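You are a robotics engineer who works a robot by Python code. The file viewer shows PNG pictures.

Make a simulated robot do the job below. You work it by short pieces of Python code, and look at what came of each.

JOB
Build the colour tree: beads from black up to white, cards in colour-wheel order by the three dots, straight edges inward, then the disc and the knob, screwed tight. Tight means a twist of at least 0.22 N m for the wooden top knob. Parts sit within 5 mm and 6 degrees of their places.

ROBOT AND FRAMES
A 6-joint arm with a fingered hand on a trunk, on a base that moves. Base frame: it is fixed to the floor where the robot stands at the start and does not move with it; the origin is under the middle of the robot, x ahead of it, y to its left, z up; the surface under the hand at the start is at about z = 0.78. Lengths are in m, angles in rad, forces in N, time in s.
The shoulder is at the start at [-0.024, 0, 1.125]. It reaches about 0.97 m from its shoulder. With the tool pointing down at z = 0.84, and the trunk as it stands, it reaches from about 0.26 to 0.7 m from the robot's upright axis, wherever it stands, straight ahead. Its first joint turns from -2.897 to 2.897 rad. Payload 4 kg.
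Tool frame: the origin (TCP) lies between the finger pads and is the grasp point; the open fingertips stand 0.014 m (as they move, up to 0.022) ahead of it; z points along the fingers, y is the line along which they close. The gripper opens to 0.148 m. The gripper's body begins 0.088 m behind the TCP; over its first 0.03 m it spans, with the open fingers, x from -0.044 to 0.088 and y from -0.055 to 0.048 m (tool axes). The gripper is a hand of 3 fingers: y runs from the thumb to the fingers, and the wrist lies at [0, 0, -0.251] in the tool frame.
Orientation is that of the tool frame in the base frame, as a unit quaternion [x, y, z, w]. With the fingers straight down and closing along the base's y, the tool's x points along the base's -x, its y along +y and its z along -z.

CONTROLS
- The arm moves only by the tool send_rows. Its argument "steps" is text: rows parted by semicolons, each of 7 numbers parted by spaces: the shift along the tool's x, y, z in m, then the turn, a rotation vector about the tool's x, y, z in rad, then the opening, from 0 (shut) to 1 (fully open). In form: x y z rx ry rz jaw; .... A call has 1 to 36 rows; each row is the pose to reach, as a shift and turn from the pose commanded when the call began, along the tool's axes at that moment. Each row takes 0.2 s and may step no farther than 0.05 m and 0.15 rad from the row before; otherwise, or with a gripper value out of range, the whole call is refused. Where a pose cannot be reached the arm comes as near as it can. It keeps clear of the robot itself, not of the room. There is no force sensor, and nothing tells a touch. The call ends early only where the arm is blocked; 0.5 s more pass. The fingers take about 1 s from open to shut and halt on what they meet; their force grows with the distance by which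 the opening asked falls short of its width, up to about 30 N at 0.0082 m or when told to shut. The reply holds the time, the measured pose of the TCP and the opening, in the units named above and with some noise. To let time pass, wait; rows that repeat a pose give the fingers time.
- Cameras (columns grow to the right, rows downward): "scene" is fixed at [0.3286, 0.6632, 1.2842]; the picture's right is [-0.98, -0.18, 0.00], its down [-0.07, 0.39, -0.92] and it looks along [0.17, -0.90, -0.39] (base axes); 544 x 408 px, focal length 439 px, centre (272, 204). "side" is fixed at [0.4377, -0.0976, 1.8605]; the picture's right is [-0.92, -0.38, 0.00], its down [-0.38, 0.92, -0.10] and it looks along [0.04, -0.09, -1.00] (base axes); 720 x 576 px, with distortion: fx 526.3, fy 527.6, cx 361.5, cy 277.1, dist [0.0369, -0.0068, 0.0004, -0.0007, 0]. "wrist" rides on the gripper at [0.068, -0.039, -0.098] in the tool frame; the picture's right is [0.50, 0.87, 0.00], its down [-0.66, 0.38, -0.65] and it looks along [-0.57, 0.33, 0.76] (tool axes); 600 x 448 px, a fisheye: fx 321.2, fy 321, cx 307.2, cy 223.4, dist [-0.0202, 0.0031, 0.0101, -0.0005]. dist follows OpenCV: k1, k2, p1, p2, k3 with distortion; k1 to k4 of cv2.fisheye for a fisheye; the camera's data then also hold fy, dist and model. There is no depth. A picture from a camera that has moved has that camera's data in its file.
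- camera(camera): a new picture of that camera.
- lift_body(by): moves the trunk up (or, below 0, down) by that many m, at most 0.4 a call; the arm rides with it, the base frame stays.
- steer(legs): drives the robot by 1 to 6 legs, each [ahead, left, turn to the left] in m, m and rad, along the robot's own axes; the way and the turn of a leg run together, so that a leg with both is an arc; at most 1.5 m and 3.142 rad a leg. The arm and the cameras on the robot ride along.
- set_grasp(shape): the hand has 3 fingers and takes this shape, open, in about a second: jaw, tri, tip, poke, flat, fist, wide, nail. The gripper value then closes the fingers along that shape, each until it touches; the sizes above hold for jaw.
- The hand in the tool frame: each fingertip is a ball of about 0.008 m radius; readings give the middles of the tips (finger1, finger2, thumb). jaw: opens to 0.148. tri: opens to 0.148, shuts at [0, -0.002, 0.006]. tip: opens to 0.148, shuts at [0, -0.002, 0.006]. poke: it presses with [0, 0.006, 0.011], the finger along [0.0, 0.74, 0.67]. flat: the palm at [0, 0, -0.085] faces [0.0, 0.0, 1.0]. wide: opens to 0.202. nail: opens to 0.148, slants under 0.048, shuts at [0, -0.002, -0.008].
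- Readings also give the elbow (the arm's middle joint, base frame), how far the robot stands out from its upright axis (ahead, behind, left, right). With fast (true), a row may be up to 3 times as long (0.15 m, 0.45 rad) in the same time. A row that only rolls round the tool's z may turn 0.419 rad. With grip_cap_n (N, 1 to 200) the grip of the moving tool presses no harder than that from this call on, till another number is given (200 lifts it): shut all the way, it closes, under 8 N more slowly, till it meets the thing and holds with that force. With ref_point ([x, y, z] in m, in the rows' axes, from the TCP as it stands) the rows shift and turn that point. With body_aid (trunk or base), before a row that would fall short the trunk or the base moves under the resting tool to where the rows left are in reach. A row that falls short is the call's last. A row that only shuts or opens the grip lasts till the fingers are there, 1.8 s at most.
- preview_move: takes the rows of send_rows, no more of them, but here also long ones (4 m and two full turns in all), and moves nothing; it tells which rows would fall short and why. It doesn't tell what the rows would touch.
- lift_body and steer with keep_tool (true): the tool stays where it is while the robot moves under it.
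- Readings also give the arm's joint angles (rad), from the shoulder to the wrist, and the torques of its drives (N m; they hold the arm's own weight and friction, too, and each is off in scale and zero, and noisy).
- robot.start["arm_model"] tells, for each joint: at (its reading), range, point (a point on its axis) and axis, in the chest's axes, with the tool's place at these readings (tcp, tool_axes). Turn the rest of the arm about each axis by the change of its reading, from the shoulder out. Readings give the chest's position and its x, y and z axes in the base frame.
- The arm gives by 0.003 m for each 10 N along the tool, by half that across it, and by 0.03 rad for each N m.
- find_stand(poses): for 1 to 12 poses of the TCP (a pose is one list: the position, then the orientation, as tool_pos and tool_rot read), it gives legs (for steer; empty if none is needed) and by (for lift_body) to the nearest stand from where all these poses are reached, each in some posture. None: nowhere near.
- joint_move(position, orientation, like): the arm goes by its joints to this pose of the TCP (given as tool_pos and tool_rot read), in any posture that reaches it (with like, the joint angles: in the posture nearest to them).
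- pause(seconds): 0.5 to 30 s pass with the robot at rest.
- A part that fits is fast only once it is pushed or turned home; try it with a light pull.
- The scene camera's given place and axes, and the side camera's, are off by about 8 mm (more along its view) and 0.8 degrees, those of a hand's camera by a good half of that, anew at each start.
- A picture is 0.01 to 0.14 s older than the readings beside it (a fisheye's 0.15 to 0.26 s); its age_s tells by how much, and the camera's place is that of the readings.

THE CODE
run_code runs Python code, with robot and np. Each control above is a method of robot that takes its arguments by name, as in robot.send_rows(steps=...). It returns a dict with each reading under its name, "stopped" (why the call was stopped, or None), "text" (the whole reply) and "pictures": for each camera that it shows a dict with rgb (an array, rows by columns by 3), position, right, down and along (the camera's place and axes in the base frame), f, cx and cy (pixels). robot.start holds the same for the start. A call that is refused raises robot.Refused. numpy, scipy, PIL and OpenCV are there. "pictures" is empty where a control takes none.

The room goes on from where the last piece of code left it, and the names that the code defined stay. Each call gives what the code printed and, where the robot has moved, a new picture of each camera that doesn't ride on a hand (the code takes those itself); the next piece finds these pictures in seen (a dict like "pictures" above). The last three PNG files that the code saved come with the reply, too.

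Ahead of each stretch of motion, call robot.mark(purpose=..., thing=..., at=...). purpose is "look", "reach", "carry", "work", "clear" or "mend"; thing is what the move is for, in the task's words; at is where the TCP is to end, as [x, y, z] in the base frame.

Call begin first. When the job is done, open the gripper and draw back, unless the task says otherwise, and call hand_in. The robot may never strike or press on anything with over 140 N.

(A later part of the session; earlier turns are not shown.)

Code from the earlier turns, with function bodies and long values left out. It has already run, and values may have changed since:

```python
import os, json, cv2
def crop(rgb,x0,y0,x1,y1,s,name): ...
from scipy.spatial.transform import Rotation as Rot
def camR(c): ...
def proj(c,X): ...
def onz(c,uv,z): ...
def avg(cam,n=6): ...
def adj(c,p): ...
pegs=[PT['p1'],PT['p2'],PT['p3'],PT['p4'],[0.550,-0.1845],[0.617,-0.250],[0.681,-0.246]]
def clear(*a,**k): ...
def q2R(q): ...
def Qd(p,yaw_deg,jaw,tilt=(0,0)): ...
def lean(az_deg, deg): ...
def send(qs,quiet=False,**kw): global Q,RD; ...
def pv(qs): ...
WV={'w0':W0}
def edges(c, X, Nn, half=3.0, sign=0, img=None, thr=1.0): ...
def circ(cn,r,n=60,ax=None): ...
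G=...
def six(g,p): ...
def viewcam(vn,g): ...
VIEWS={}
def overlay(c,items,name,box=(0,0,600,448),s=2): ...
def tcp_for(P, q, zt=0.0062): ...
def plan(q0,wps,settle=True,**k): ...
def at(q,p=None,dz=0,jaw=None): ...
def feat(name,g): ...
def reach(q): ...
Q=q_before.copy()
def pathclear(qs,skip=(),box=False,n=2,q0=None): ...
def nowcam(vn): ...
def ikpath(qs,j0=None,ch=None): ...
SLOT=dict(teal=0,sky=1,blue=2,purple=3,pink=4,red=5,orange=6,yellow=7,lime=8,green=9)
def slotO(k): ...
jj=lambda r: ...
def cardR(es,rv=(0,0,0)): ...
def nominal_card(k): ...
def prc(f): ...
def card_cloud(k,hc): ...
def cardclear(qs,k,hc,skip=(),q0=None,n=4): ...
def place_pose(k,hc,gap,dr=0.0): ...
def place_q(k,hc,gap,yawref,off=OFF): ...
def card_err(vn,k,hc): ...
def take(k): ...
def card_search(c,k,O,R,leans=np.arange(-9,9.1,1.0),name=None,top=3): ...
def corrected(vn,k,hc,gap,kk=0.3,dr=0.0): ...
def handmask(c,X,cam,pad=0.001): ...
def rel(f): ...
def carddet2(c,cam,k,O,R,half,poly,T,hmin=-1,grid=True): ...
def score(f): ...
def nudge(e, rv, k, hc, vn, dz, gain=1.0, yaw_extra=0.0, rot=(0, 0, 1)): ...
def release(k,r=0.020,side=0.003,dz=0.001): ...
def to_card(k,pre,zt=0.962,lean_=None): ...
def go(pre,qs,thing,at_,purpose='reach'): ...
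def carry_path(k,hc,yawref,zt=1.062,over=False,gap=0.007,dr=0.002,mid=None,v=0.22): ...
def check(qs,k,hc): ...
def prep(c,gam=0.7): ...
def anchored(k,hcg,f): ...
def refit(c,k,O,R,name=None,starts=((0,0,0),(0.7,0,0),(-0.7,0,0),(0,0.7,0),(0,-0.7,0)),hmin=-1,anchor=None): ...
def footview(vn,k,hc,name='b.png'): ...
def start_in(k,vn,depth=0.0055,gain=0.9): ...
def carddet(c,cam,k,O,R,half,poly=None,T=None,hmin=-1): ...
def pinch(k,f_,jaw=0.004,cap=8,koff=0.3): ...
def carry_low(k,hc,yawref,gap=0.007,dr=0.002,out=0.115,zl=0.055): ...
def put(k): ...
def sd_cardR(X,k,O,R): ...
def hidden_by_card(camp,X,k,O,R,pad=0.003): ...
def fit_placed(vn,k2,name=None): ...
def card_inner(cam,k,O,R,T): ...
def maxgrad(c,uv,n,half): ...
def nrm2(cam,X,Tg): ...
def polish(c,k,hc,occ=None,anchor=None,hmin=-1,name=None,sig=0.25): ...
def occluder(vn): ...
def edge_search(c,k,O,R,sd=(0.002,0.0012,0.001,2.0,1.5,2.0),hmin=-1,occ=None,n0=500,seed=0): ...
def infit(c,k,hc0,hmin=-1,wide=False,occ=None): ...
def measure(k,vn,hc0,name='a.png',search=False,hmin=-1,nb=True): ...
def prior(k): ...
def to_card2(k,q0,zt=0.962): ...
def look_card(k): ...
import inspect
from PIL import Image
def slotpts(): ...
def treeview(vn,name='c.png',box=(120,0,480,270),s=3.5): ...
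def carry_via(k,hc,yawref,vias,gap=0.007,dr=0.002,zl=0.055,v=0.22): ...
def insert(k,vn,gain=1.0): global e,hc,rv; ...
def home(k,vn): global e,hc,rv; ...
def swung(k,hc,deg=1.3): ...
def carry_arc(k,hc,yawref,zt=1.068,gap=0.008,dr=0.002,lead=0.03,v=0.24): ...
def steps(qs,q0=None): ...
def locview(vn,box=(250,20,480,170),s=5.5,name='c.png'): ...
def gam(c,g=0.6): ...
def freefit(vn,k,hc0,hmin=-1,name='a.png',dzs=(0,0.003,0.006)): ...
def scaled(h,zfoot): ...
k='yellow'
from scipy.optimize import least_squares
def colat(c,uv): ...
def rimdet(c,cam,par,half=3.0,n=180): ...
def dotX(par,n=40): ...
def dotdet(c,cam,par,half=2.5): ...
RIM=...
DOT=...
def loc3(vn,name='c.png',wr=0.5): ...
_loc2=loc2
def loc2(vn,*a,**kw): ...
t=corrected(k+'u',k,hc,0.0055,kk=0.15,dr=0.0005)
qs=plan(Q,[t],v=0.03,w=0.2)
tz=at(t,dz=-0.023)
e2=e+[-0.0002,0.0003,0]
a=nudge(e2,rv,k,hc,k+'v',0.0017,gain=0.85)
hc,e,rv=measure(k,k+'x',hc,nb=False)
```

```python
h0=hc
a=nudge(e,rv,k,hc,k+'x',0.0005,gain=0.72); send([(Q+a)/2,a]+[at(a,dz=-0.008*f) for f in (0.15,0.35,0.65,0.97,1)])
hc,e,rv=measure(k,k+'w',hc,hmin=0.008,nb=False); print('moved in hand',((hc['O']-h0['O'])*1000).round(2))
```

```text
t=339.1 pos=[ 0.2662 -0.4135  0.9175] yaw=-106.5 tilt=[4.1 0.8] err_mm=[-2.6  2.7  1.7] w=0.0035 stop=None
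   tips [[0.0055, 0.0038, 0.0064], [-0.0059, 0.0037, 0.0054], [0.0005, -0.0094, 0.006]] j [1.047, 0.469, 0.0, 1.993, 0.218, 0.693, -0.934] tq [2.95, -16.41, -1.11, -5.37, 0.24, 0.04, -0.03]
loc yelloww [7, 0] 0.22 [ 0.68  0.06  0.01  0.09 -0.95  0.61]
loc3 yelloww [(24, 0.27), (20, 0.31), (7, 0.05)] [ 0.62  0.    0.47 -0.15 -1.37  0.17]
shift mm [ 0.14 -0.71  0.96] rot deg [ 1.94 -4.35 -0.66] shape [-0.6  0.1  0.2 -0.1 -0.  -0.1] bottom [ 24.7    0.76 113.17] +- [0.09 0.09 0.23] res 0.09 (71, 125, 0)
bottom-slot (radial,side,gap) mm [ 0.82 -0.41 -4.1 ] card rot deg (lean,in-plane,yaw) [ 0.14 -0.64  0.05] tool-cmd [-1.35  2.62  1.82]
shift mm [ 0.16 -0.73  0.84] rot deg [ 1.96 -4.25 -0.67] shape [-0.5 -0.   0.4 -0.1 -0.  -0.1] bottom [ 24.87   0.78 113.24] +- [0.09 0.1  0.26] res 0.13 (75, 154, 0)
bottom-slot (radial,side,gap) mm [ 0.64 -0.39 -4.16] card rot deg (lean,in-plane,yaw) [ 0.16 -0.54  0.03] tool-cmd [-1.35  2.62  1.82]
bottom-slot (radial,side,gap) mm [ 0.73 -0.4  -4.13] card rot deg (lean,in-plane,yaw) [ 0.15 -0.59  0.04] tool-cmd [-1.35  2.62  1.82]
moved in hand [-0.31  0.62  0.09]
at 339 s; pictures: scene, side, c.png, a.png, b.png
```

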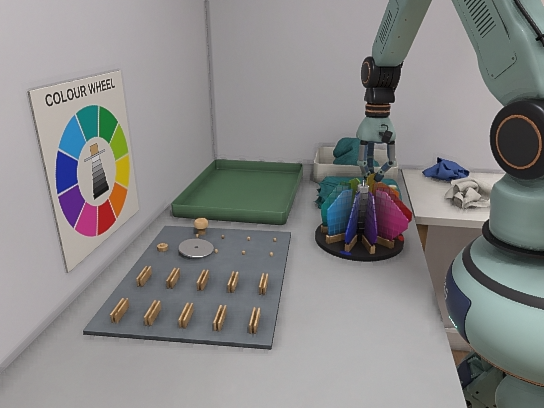

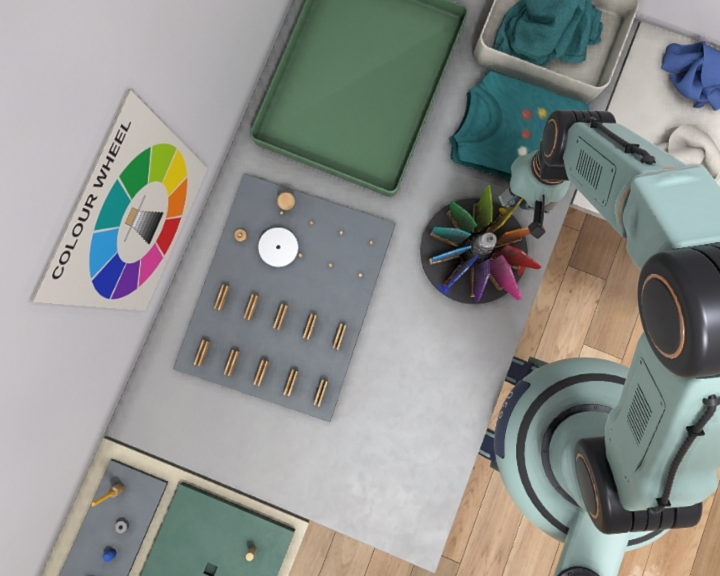

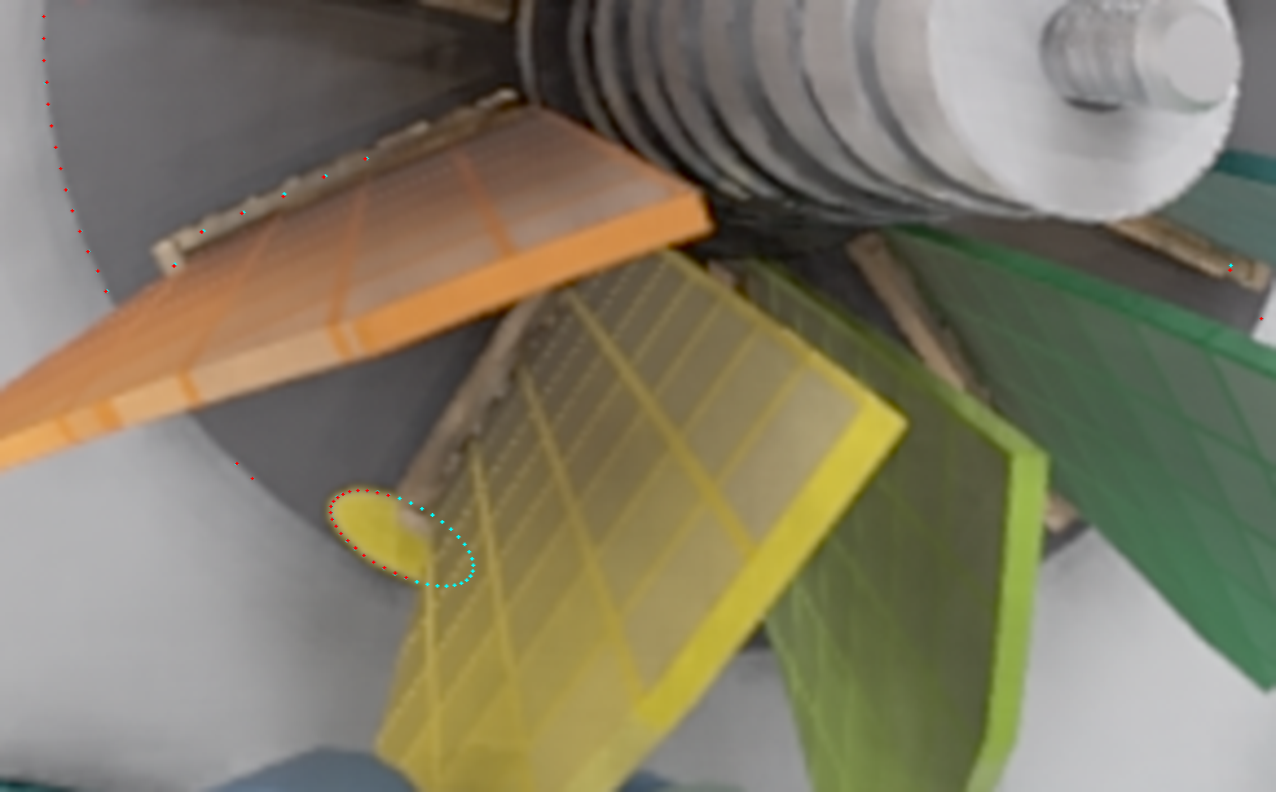

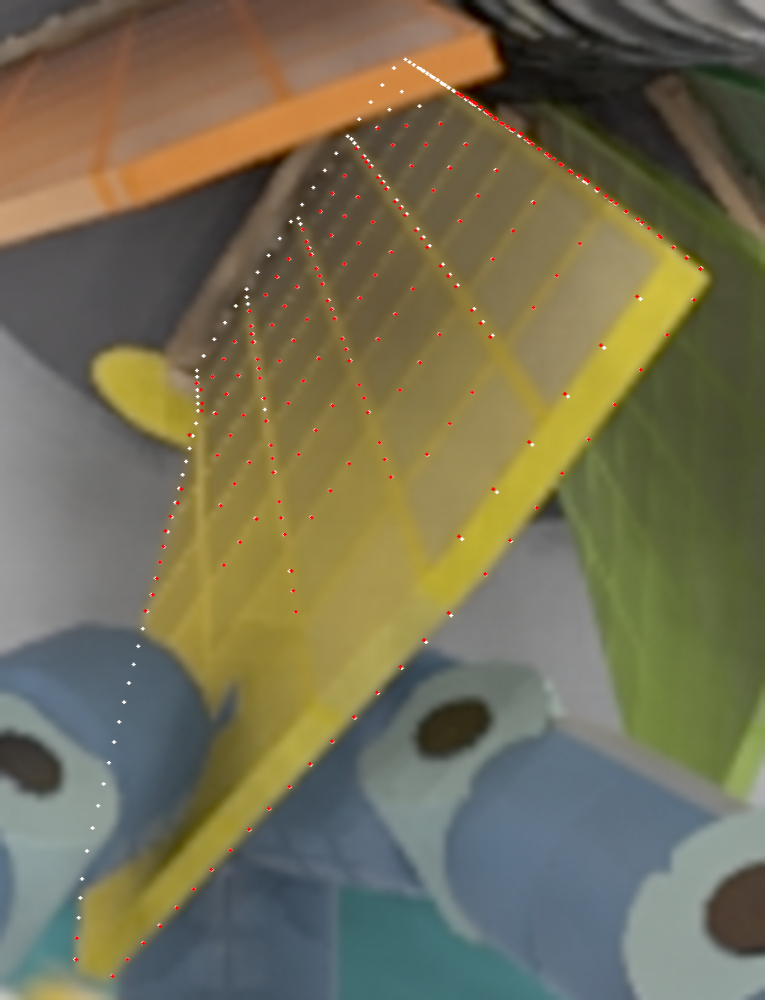

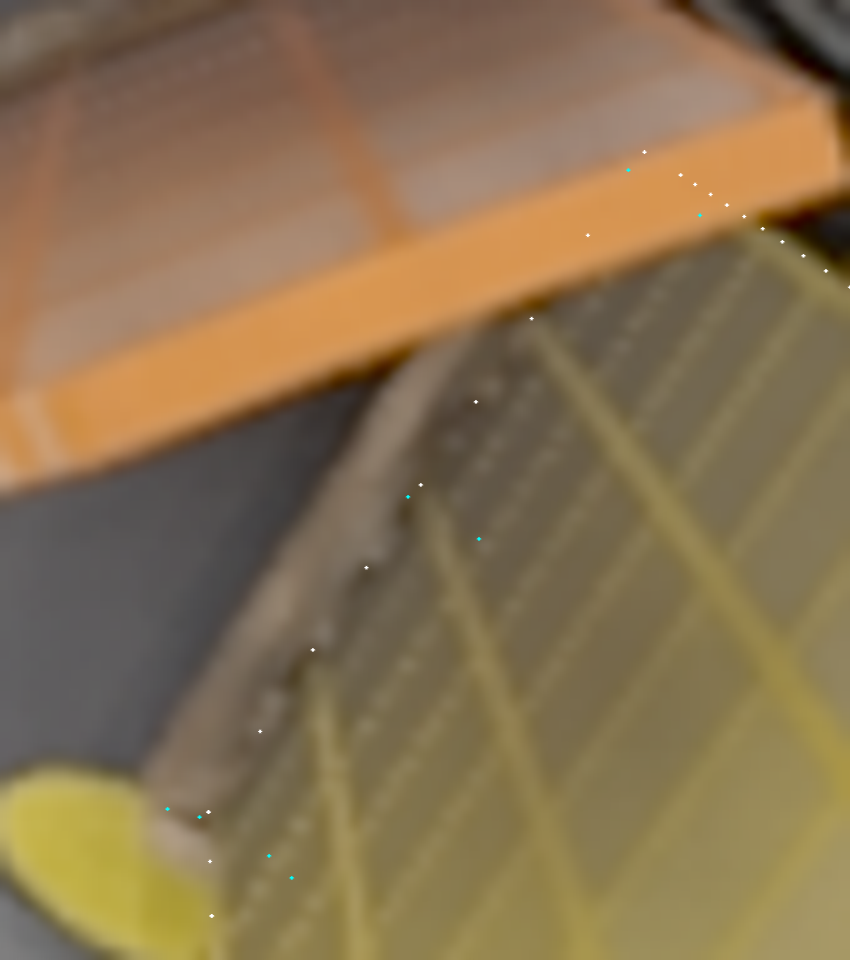

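```python
e=e+[-0.0008,-0.0004,0.0003]*np.array([1,1,-1]); home(k,k+'w')
```

```text
t=340.2 pos=[ 0.2686 -0.4147  0.9045] yaw=-106.5 tilt=[4.  0.7] err_mm=[-0.6  1.7  1.9] w=0.0036 stop=None
   tips [[0.0055, 0.0038, 0.0064], [-0.0059, 0.0037, 0.0054], [0.0007, -0.0096, 0.0049]] j [1.04, 0.496, 0.0, 1.991, 0.225, 0.667, -0.937] tq [1.9, -14.38, -0.89, -4.54, 0.25, 0.1, 0.08]
loc yellowz [7, 1] 0.58 [ 0.58  0.62  0.04  0.79 -0.8   1.06]
loc3 yellowz [(19, 0.04), (20, 0.01), (7, 0.16), (1, 0.21)] [ 0.57  0.54 -0.11  0.1  -1.02 -0.38]
shift mm [ 0.33 -0.61  1.13] rot deg [ 1.26 -3.85 -0.65] shape [-0.4 -0.   0.5 -0.1  0.  -0.1] bottom [ 25.47  -0.42 112.82] +- [0.12 0.12 0.28] res 0.14 (70, 133, 0)
bottom-slot (radial,side,gap) mm [ -0.04   0.04 -16.79] card rot deg (lean,in-plane,yaw) [-0.57 -0.17  0.1 ] tool-cmd [-0.12  2.5   1.89]
at 340 s; pictures: scene, side, c.png, a.png
```

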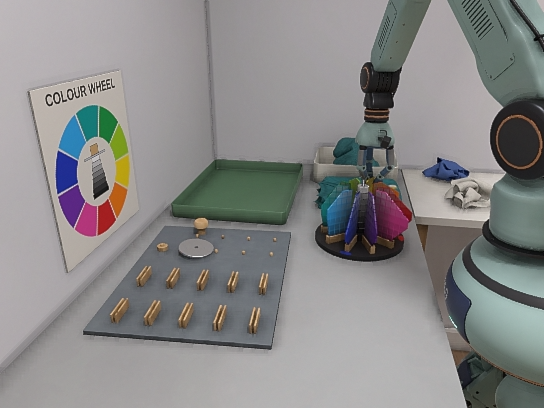

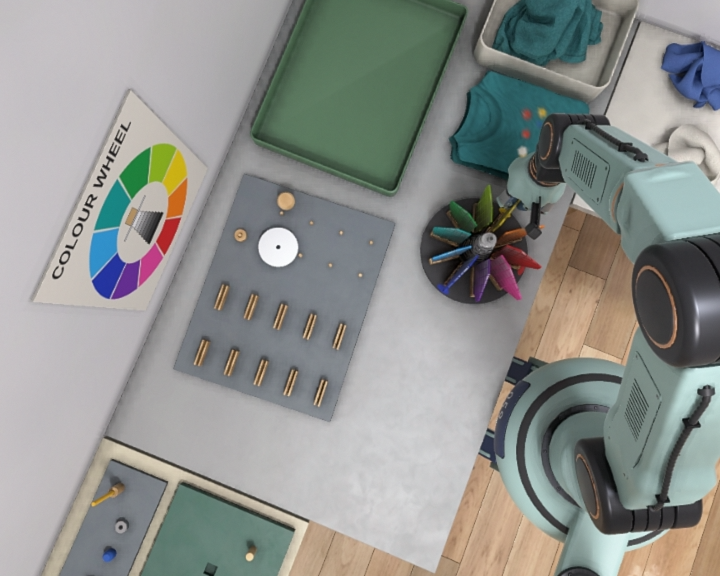

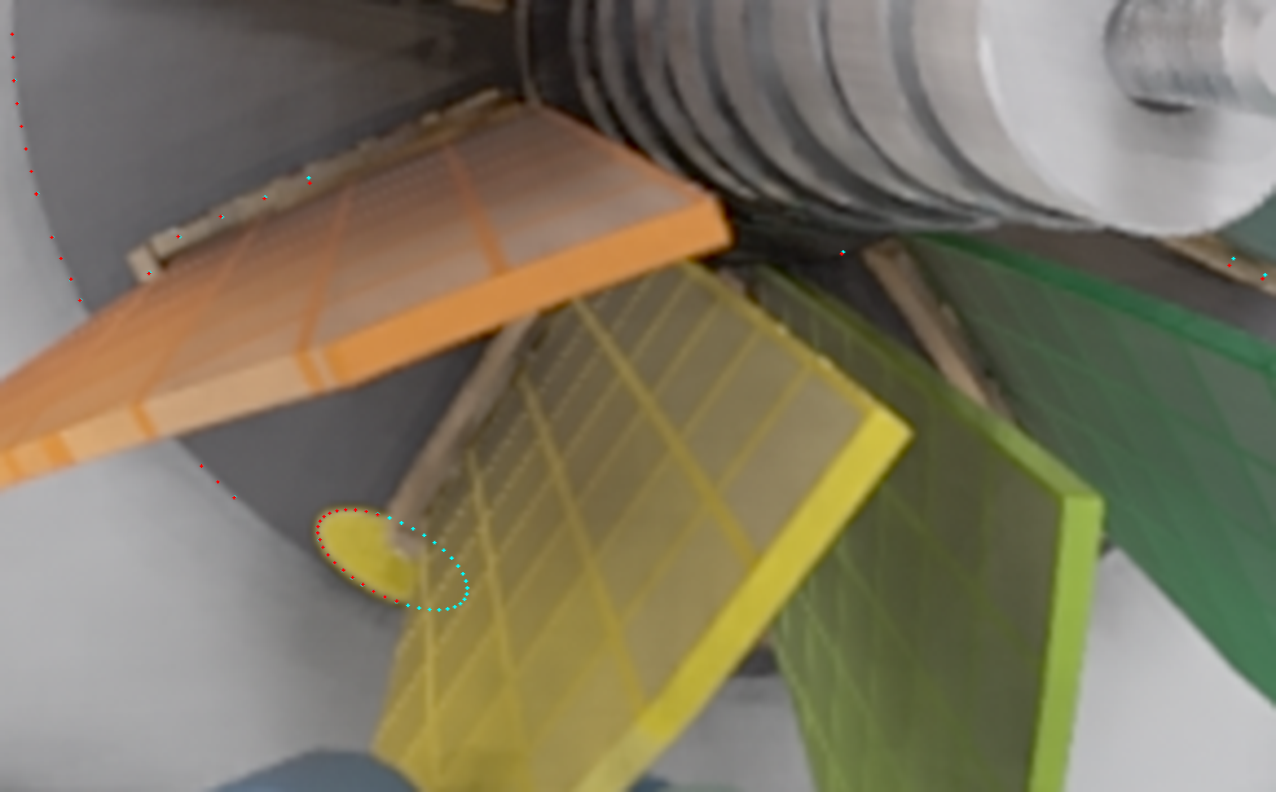

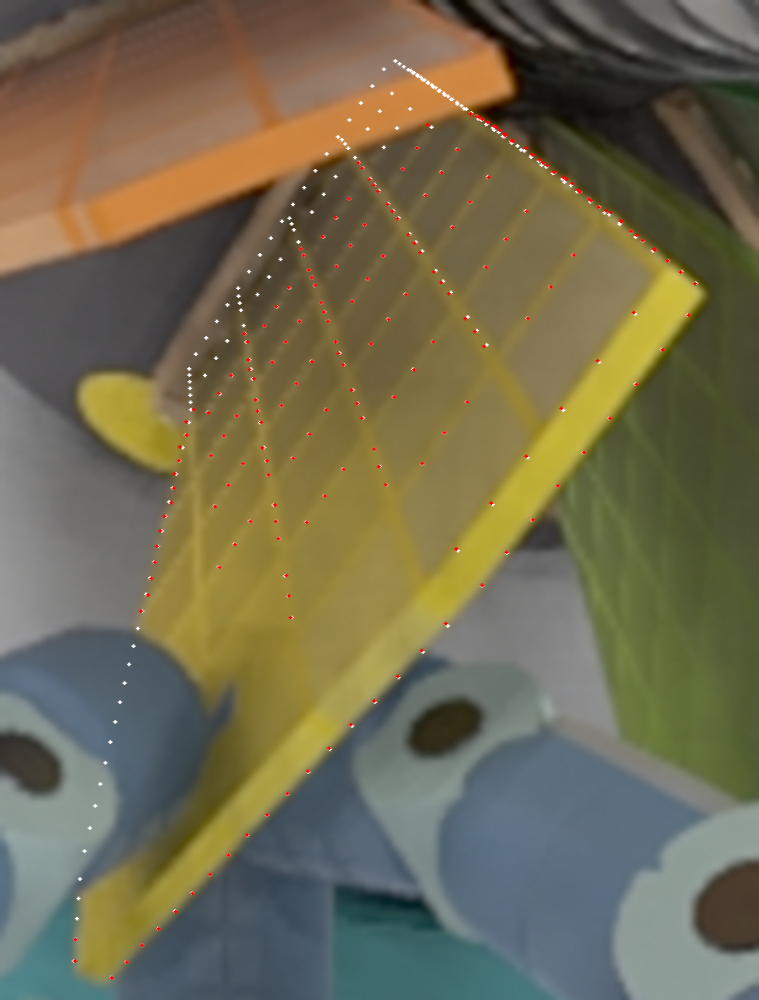

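```python
loc2=_loc2
S=avg('scene'); S2=avg('side'); cc=adj(S,six(G,'C')); cs=adj(S2,six(G,'S'))
crop(S['rgb'],145,205,255,275,11,'a.png'); crop(S2['rgb'],220,180,340,290,9,'b.png')
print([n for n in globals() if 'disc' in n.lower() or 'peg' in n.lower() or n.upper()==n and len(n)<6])
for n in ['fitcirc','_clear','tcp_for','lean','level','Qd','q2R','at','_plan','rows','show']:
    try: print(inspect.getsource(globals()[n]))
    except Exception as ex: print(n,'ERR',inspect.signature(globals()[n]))
print([v for v in WV if not any(v.startswith(c) for c in SLOT)])
```

```text
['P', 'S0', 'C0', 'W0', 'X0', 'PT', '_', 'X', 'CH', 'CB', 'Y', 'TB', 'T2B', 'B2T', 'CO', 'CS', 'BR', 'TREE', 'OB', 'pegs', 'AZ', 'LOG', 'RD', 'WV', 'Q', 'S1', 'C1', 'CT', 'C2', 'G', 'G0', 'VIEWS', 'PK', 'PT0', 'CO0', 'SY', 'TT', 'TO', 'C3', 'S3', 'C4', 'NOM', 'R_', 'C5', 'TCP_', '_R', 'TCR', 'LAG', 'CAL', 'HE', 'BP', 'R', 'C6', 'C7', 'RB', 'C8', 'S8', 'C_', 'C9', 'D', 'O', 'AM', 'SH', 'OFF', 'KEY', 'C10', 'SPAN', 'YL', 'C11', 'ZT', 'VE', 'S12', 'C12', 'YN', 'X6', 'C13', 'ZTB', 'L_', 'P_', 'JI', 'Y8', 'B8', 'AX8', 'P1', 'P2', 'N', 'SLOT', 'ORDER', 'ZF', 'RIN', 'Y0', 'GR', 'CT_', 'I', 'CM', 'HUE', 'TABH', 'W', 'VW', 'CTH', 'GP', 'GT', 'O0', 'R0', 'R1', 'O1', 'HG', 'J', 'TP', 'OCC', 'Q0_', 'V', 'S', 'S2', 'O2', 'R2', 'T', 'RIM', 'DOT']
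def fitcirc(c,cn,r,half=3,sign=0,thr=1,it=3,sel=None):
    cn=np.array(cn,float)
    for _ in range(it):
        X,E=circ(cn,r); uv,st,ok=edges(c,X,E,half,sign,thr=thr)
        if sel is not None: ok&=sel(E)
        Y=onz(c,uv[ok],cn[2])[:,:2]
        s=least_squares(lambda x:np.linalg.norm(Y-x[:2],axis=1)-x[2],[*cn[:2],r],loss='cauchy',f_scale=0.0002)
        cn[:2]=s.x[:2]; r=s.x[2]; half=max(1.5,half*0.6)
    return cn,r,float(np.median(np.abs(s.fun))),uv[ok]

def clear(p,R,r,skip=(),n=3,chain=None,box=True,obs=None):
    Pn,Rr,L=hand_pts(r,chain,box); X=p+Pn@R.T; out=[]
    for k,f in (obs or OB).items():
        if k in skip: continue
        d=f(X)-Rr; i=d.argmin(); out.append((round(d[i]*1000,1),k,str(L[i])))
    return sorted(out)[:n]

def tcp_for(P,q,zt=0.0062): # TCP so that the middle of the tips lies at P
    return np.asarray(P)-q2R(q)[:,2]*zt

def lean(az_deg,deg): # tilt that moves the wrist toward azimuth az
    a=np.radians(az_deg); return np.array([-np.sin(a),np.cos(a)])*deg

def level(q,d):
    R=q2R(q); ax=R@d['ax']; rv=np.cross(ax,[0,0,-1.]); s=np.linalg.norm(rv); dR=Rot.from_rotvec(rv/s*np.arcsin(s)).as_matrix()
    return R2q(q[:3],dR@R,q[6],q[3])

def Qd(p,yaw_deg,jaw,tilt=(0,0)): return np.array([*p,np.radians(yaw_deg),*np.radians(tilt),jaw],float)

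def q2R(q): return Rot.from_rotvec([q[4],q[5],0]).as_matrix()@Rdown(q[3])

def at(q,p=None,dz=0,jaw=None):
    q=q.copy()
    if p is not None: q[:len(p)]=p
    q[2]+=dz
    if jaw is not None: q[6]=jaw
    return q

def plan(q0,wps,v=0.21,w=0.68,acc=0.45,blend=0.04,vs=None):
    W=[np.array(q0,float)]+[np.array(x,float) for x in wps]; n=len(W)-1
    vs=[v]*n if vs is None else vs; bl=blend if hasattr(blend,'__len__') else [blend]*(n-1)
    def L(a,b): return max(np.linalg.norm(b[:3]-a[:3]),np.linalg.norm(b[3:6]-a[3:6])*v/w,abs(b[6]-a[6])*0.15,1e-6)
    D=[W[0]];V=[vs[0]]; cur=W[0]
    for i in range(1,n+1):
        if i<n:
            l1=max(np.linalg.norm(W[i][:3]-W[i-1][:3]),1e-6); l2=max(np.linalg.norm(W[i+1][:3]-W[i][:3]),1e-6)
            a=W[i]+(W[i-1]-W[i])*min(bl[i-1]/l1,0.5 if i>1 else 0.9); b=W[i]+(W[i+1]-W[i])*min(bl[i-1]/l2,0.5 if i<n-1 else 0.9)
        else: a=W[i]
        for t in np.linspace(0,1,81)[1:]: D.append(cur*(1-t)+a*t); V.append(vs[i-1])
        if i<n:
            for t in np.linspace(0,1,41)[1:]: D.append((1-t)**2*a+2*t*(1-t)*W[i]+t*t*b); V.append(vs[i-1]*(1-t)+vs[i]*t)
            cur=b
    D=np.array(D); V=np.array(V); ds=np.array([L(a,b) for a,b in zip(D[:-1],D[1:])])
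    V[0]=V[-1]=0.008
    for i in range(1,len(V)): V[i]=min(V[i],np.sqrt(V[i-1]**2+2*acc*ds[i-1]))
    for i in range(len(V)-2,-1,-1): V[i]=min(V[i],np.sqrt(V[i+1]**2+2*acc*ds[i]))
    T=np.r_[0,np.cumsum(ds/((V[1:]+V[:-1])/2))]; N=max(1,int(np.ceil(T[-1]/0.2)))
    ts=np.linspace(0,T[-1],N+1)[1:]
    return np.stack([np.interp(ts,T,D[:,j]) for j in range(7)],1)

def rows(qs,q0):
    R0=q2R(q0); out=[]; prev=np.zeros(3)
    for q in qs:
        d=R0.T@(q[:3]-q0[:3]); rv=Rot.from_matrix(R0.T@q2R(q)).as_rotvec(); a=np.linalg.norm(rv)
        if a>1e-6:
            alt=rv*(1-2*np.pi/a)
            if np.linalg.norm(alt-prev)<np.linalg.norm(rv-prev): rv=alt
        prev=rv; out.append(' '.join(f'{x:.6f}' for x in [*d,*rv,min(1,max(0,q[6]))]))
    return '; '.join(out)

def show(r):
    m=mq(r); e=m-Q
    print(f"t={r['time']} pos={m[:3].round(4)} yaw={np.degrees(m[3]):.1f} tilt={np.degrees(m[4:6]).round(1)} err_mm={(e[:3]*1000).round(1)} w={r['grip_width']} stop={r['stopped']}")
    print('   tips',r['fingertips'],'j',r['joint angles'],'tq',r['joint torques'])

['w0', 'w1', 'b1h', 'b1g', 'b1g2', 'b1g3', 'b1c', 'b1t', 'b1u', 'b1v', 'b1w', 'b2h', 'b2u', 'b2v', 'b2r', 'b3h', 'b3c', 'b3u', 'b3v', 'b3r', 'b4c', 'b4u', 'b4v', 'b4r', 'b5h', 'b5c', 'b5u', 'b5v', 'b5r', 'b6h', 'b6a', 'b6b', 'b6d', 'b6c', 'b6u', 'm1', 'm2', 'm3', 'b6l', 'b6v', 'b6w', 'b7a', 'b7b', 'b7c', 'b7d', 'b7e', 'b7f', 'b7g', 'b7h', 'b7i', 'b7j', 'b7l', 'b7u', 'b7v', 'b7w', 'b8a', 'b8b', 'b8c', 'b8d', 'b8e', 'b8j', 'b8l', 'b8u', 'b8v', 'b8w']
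at 340 s; pictures: a.png, b.png
```

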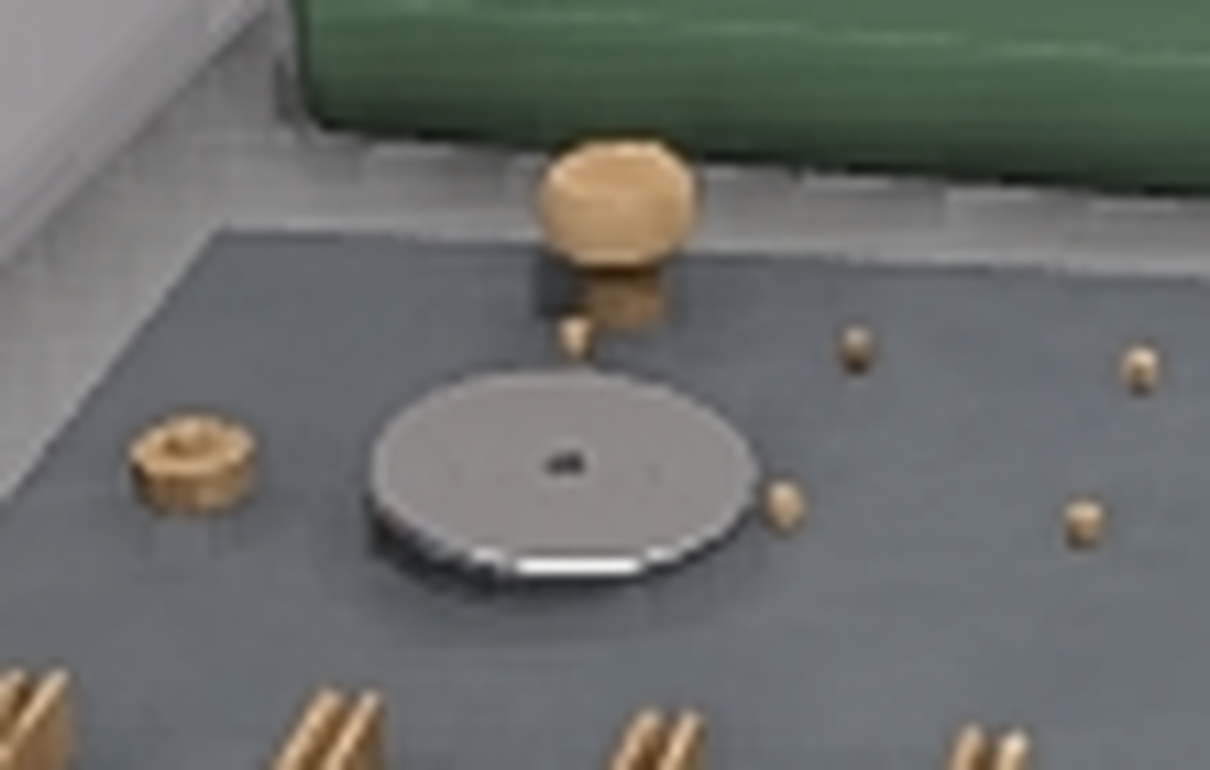

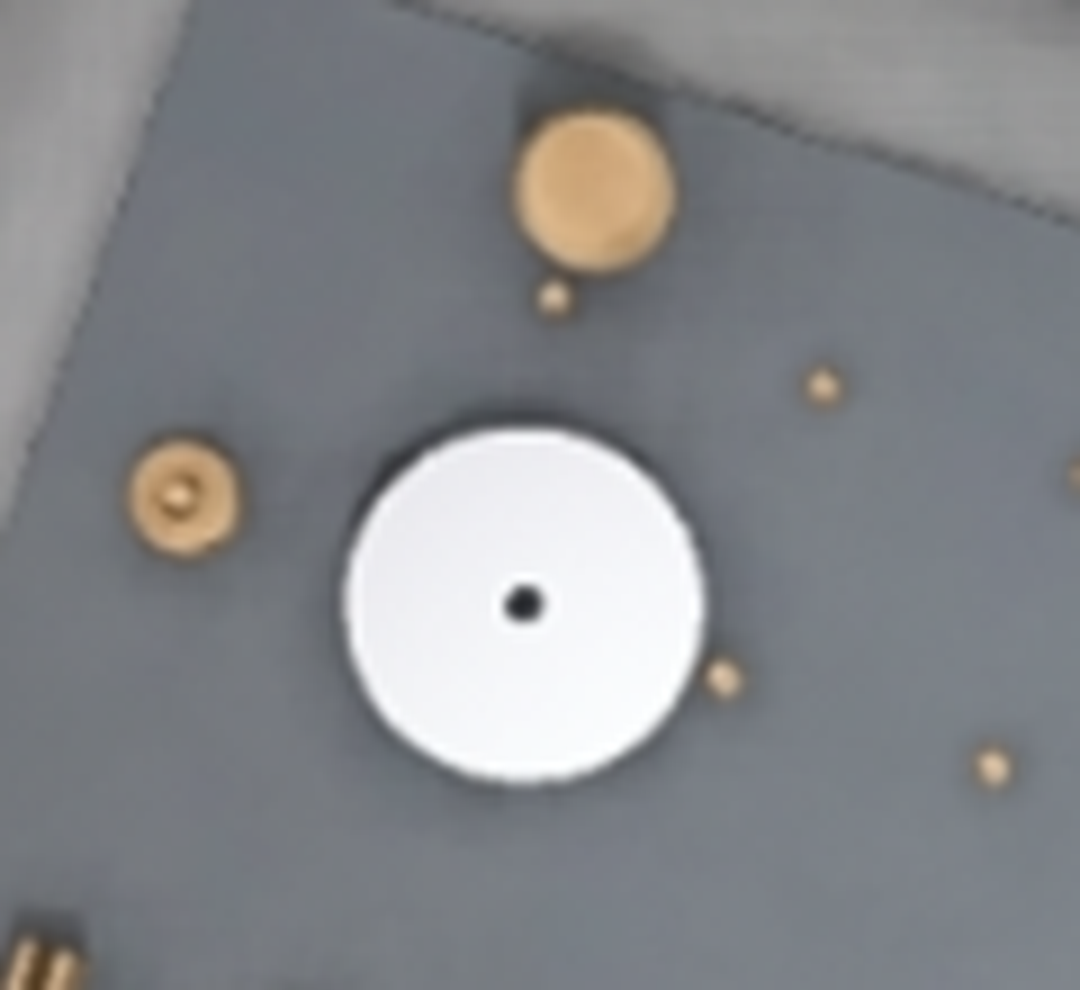

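```python
def vcam(v):
    return viewcam(v,G) if v in VIEWS else nowcam(v)
def sheet(P_,rad,name,maxd=0.33,vs=None,n=20,cols=5,sz=260):
    out=[]
    for v in (vs or WV):
        try: cam=vcam(v)
        except Exception: continue
        d=np.linalg.norm(P_-cam['position']); uv=proj(cam,P_)[0]; hr=rad/d*321
        if (P_-cam['position'])@camR(cam)[2]>0 and d<maxd and hr*0.6<uv[0]<600-hr*0.6 and hr*0.6<uv[1]<448-hr*0.6: out.append((d,v,uv,hr))
    out=sorted(out,key=lambda x:x[0])[:n]; ims=[]
    for d,v,uv,hr in out:
        im=np.array(Image.fromarray(WV[v]['rgb']).crop(tuple(int(x) for x in (uv[0]-hr,uv[1]-hr,uv[0]+hr,uv[1]+hr))).resize((sz,sz),Image.LANCZOS)); cv2.putText(im,f'{v} {d:.2f}',(4,16),0,0.55,(255,0,0),1); ims.append(im)
    while len(ims)%cols: ims.append(ims[0]*0)
    Image.fromarray(np.vstack([np.hstack(ims[i:i+cols]) for i in range(0,len(ims),cols)])).save(name)
sheet(np.array([0.663,-0.18,0.797]),0.055,'a.png'); sheet(np.array([0.68,-0.269,0.805]),0.032,'b.png',maxd=0.4)
print(pegs)
```

```text
[array([ 0.4913, -0.2584,  0.7929]), array([ 0.4868, -0.1886,  0.7926]), array([ 0.5548, -0.2543,  0.7927]), array([ 0.6139, -0.1805,  0.7929]), [0.55, -0.1845], [0.617, -0.25], [0.681, -0.246]]
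at 340 s; pictures: a.png, b.png
```

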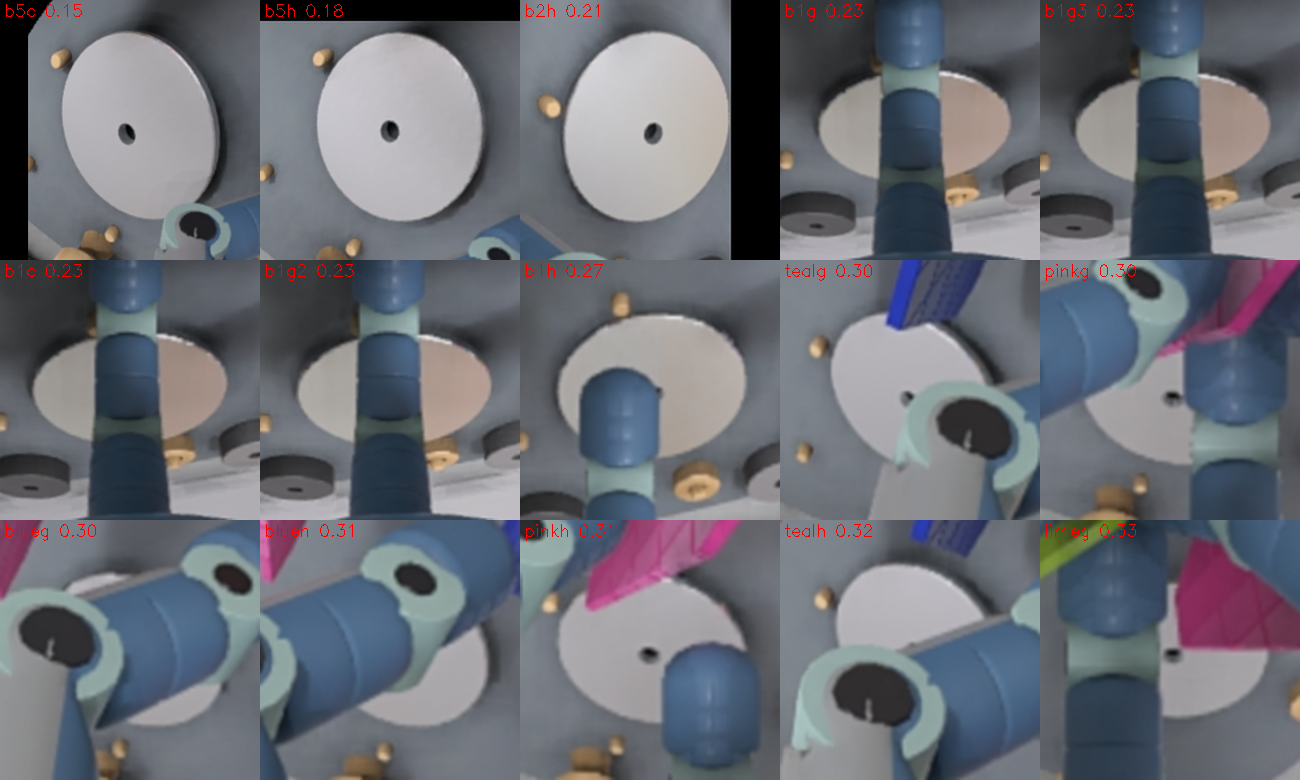

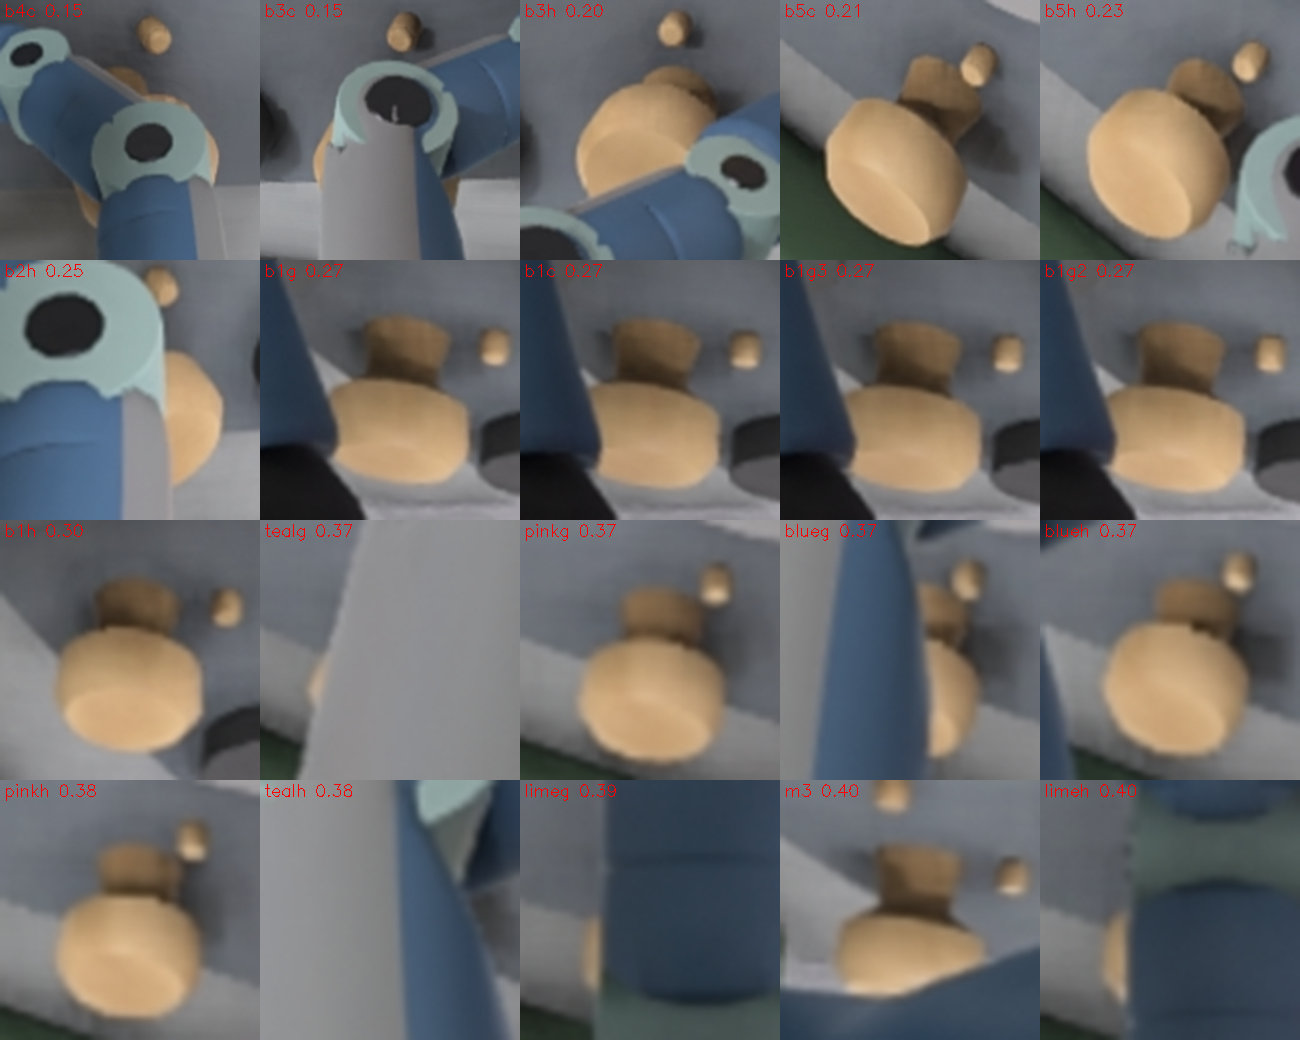

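```python
def disc_obs(c,cam,par,half):
    X,N=circ(par[:3],par[5],90,ax=par[3:5]); g_=c['rgbf'].mean(2) if 'rgbf' in c else c['rgb'].astype(float).mean(2)
    e_,st,ok=edges(cam,X,N,half,-1,img=g_,thr=8); uv=proj(cam,X); nn=proj(cam,X+N*1e-4)-uv; nn/=np.linalg.norm(nn,axis=1)[:,None]
    ax=np.cross(N[0],N[20]); ax/=np.linalg.norm(ax); tg=proj(cam,X+np.cross(N,ax)*1e-4)-uv; tg/=np.linalg.norm(tg,axis=1)[:,None]; n_=np.c_[-tg[:,1],tg[:,0]]
    cf={'rgbf':c['rgbf'] if 'rgbf' in c else c['rgb'].astype(float)}; ci=colat(cf,e_-nn*2.5); co=colat(cf,e_+nn*3)
    ok&=(ci.mean(1)>125)&(ci[:,0]>ci[:,2]*0.93)&(co.mean(1)<ci.mean(1)-20)&((co.max(1)-co.min(1))<28)&(((cam['position']-X)*N).sum(1)<0.003)
    Xh,Nh=circ(par[:3],par[6],16,ax=par[3:5]); eh,st,okh=edges(cam,Xh,Nh,min(half,2.2),1,img=g_,thr=12); uh=proj(cam,Xh); th=proj(cam,Xh+np.cross(Nh,ax)*1e-4)-uh; th/=np.linalg.norm(th,axis=1)[:,None]
    okh&=colat(cf,proj(cam,par[:3])).mean()<90
    return (np.where(ok)[0],e_[ok],n_[ok]),(np.where(okh)[0],eh[okh],np.c_[-th[:,1],th[:,0]][okh])
def disc_res(cam,par,ob,sg=0.35):
    a,b=ob; r=[np.zeros(0)]
    if len(a[0]): r.append(((proj(cam,circ(par[:3],par[5],90,ax=par[3:5])[0][a[0]])-a[1])*a[2]).sum(1)/sg)
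    if len(b[0]): r.append(((proj(cam,circ(par[:3],par[6],16,ax=par[3:5])[0][b[0]])-b[1])*b[2]).sum(1)/sg)
    return np.concatenate(r)
def shifted(cam,d):
    o=dict(cam); o['position']=cam['position']+d; return o
def disc_fit(views,par,halfs=(5,3,2,1.5),sdv=None):
    n=len(views); x=np.r_[par,np.zeros(3*n)]; sdv=sdv or [0.001]*n
    for h_ in halfs:
        ob=[disc_obs(c,shifted(cam,x[7+3*i:10+3*i]),x[:7],h_) for i,(c,cam) in enumerate(views)]
        fr=lambda x:np.concatenate([disc_res(shifted(cam,x[7+3*i:10+3*i]),x[:7],ob[i])*0.6 for i,(c,cam) in enumerate(views)]+[x[7:]/np.repeat(sdv,3)])
        s=least_squares(fr,x,loss='soft_l1',x_scale=1e-3); x=s.x
    C=np.linalg.inv(s.jac.T@s.jac); nrm=Rot.from_rotvec([x[3],x[4],0]).apply([0,0,1])
    print('centre',x[:3].round(4),'tilt',np.degrees(np.arccos(nrm[2])).round(2),'high side az',np.degrees(np.arctan2(-nrm[1],-nrm[0])).round(1),'R',x[5].round(4),'hole',x[6].round(4),'sd',(np.sqrt(np.diag(C))[:7]*1000).round(2))
    print([(len(o[0][0]),len(o[1][0])) for o in ob],(x[7:]*1000).round(1).reshape(-1,3).tolist(),np.median(np.abs(s.fun)).round(2))
    return x,ob
names=['b5c','b5h','b2h','b1h','tealg','pinkh','limeg']; views=[(WV[v],vcam(v)) for v in names]+[(S2,cs),(S,cc)]
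x,ob=disc_fit(views,np.array([0.663,-0.18,0.7983,0.04,-0.17,0.04,0.0045]),sdv=[0.001]*7+[0.002,0.002]); DISC=x[:7].copy()
ims=[]
for i in (0,1,2,3):
    c,cam=views[i]; cam=shifted(cam,x[7+3*i:10+3*i]); uv=proj(cam,circ(DISC[:3],DISC[5],90,ax=DISC[3:5])[0]); m=uv.mean(0); hr=np.abs(uv-m).max()+10
    nrm=Rot.from_rotvec([DISC[3],DISC[4],0]).apply([0,0,1])
    overlay(c,[(uv,(0,255,255)),(ob[i][0][1],(255,0,0)),(proj(cam,circ(DISC[:3]-nrm*0.004,DISC[5],45,ax=DISC[3:5])[0]),(255,255,0)),(proj(cam,circ(DISC[:3],DISC[6],16,ax=DISC[3:5])[0]),(0,255,255))],'t.png',tuple(int(z) for z in (m[0]-hr,m[1]-hr,m[0]+hr,m[1]+hr)),620/(2*hr)); ims.append(np.array(Image.open('t.png').resize((620,620))))
Image.fromarray(np.vstack([np.hstack(ims[:2]),np.hstack(ims[2:])])).save('a.png')
import os; os.remove('t.png')
```

```text
centre [ 0.663  -0.1804  0.7988] tilt 7.79 high side az -1.6 R 0.0395 hole 0.0043 sd [0.48 0.54 0.72 2.69 2.62 0.15 0.05]
[(50, 16), (58, 16), (46, 16), (34, 0), (29, 0), (30, 16), (25, 15), (56, 16), (45, 16)] [[0.1, -0.0, -0.4], [0.1, -0.1, 1.0], [-0.3, -0.1, 0.5], [0.5, -0.5, 0.1], [-0.3, 1.4, -1.2], [0.7, 0.6, -0.1], [-0.9, -0.4, -0.2], [0.3, -0.7, -0.2], [0.2, -0.5, 0.9]] 0.2
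at 340 s; pictures: a.png
```

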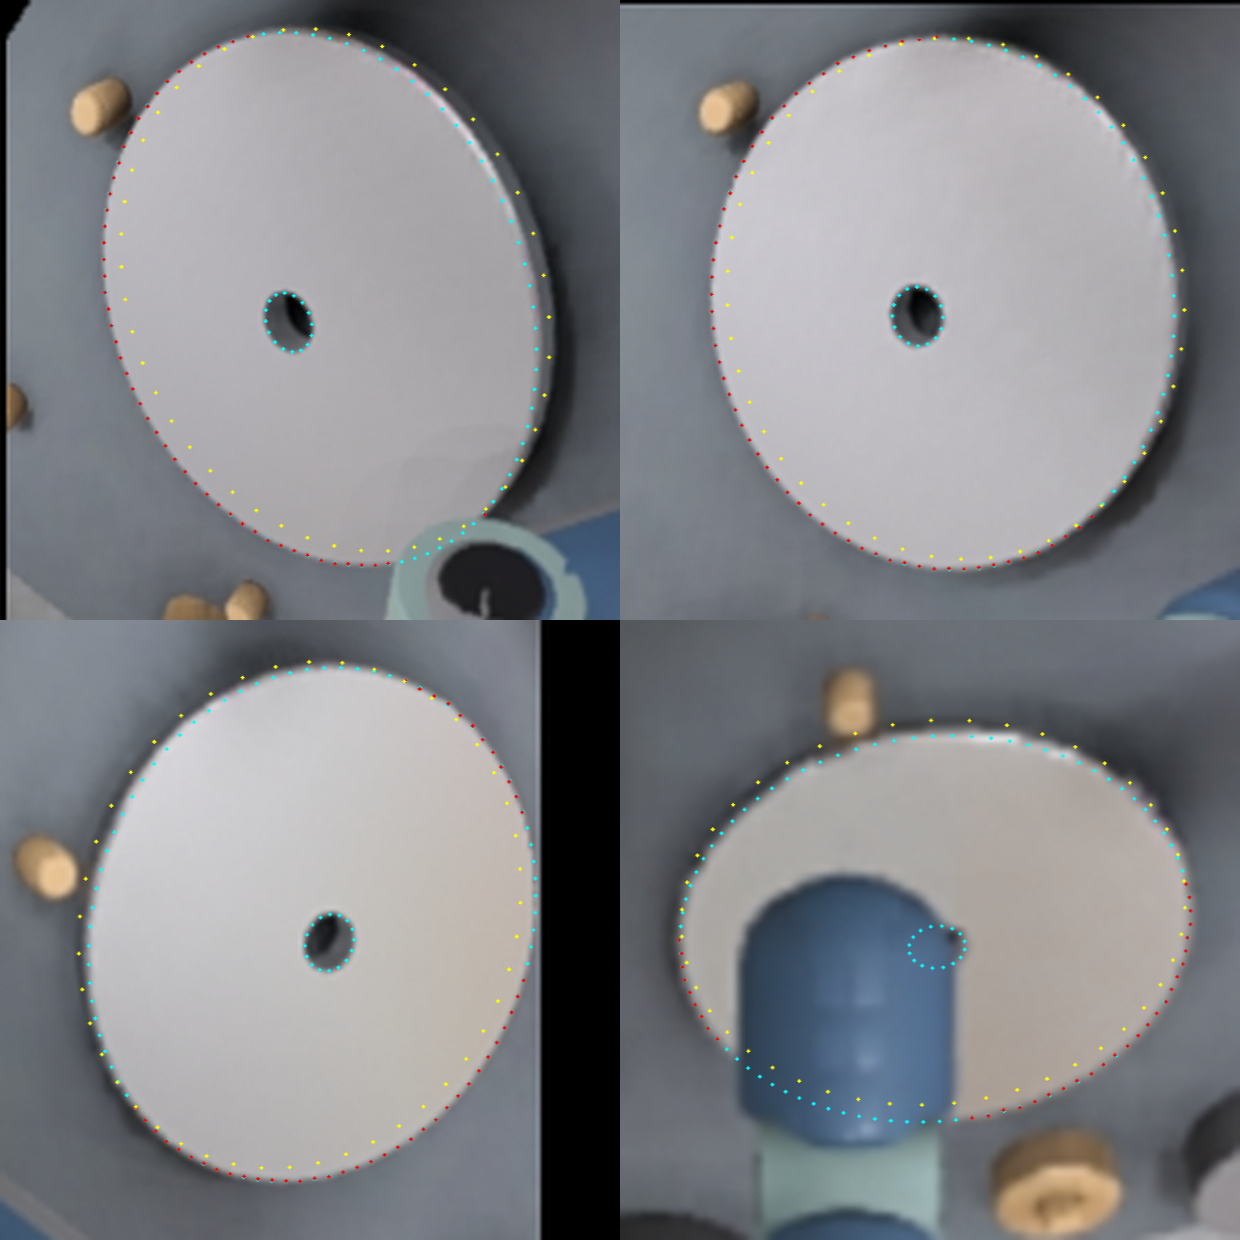

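```python
pre=release(k,r=0.018,side=0.001,dz=0.0025)
nrm=Rot.from_rotvec([DISC[3],DISC[4],0]).apply([0,0,1]); 
gq=Qd([0,0,0],-151.6,jj(0.0545),lean(178.4,6.0)); PC=np.array([DISC[0],DISC[1],0.7888+0.008+0.0027]); gq[:3]=tcp_for(PC,gq,0.0058)
OFFD=np.array([0.0004,0.0008,-0.0015]); gq[:3]-=OFFD
up_=-q2R(gq)[:,2]; hv=at(gq,gq[:3]+up_*0.028); q0=pre[-1]
up=at(q0,dz=0.966-q0[2]); dv=gq[:2]-q0[:2]; dv/=np.linalg.norm(dv)
mid=q0*0.7+hv*0.3; mid[:3]=[*(q0[:2]+dv*0.15),0.962]; hi=at(hv,hv[:3]+up_*0.045+[*(-dv*0.012),0])
qs=plan(q0,[up,mid,hi,hv],vs=[0.13,0.21,0.21,0.11],blend=[0.02,0.05,0.03])
print(pathclear(pre)); print(pathclear(qs,q0=q0)); print(pathclear(qs[3:],q0=qs[2])); al=np.vstack([pre,qs]); print(len(al),pv(al[:36]),steps(al)); J=ikpath(al); print(J[:,5].min(),J[:,6].min(),J[:,6].max(),max(reach(q) for q in al))
print(clear(gq[:3]+OFFD,q2R(gq),0.0545,n=5)); print(gq); print(np.c_[al[:,:3].round(3),np.degrees(al[:,3:6]).round(1),al[:,6].round(2)])
```

```text
[(-5.7, 'T_yellow', 'th'), (3.8, 'T_lime', 'f1')]
[(-0.1, 'T_yellow', 'th'), (5.3, 'T_lime', 'f1'), (13.8, 'disc', 'th'), (24.0, 'T_green', 'th')]
[(13.8, 'disc', 'th'), (24.0, 'T_green', 'th'), (24.8, 'stand', 'f1'), (25.5, 'T_teal', 'th')]
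19 every row is in reach (np.float64(0.041543051994928824), np.float64(0.07779960942070274))
0.6794858866519908 -0.9536298669579254 0.7940362286438637 0.612675926817233
[(3.3, 'disc', 'th'), (4.6, 'stand', 'f1'), (13.2, 'peg5', 'f2'), (33.9, 'knob', 'f2'), (34.7, 'peg3', 'f2')]
[ 0.662  -0.1812  0.8068 -2.6459 -0.0029 -0.1047  0.6284]
[[   0.27    -0.417    0.905 -106.       4.5      0.6      0.14 ]
 [   0.27    -0.417    0.905 -106.       4.5      0.6      0.14 ]
 [   0.27    -0.417    0.915 -106.       4.5      0.6      0.14 ]
 [   0.27    -0.417    0.94  -106.       4.5      0.6      0.14 ]
 [   0.28    -0.411    0.965 -107.1      4.4      0.4      0.15 ]
 [   0.315   -0.39     0.965 -110.8      4.      -0.1      0.19 ]
 [   0.351   -0.368    0.963 -114.6      3.6     -0.7      0.23 ]
 [   0.386   -0.347    0.961 -118.5      3.2     -1.2      0.27 ]
 [   0.421   -0.325    0.954 -122.7      2.8     -1.8      0.32 ]
 [   0.455   -0.304    0.943 -127.1      2.4     -2.5      0.36 ]
 [   0.489   -0.283    0.932 -131.5      1.9     -3.1      0.41 ]
 [   0.523   -0.262    0.92  -135.9      1.5     -3.7      0.46 ]
 [   0.557   -0.241    0.909 -140.3      1.      -4.4      0.51 ]
 [   0.591   -0.22     0.897 -144.7      0.5     -5.       0.55 ]
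 [   0.625   -0.199    0.886 -149.1      0.1     -5.6      0.6  ]
 [   0.647   -0.186    0.866 -151.3     -0.1     -6.       0.63 ]
 [   0.656   -0.182    0.844 -151.6     -0.2     -6.       0.63 ]
 [   0.659   -0.181    0.835 -151.6     -0.2     -6.       0.63 ]
 [   0.659   -0.181    0.835 -151.6     -0.2     -6.       0.63 ]]
at 340 s; pictures: scene, side
```

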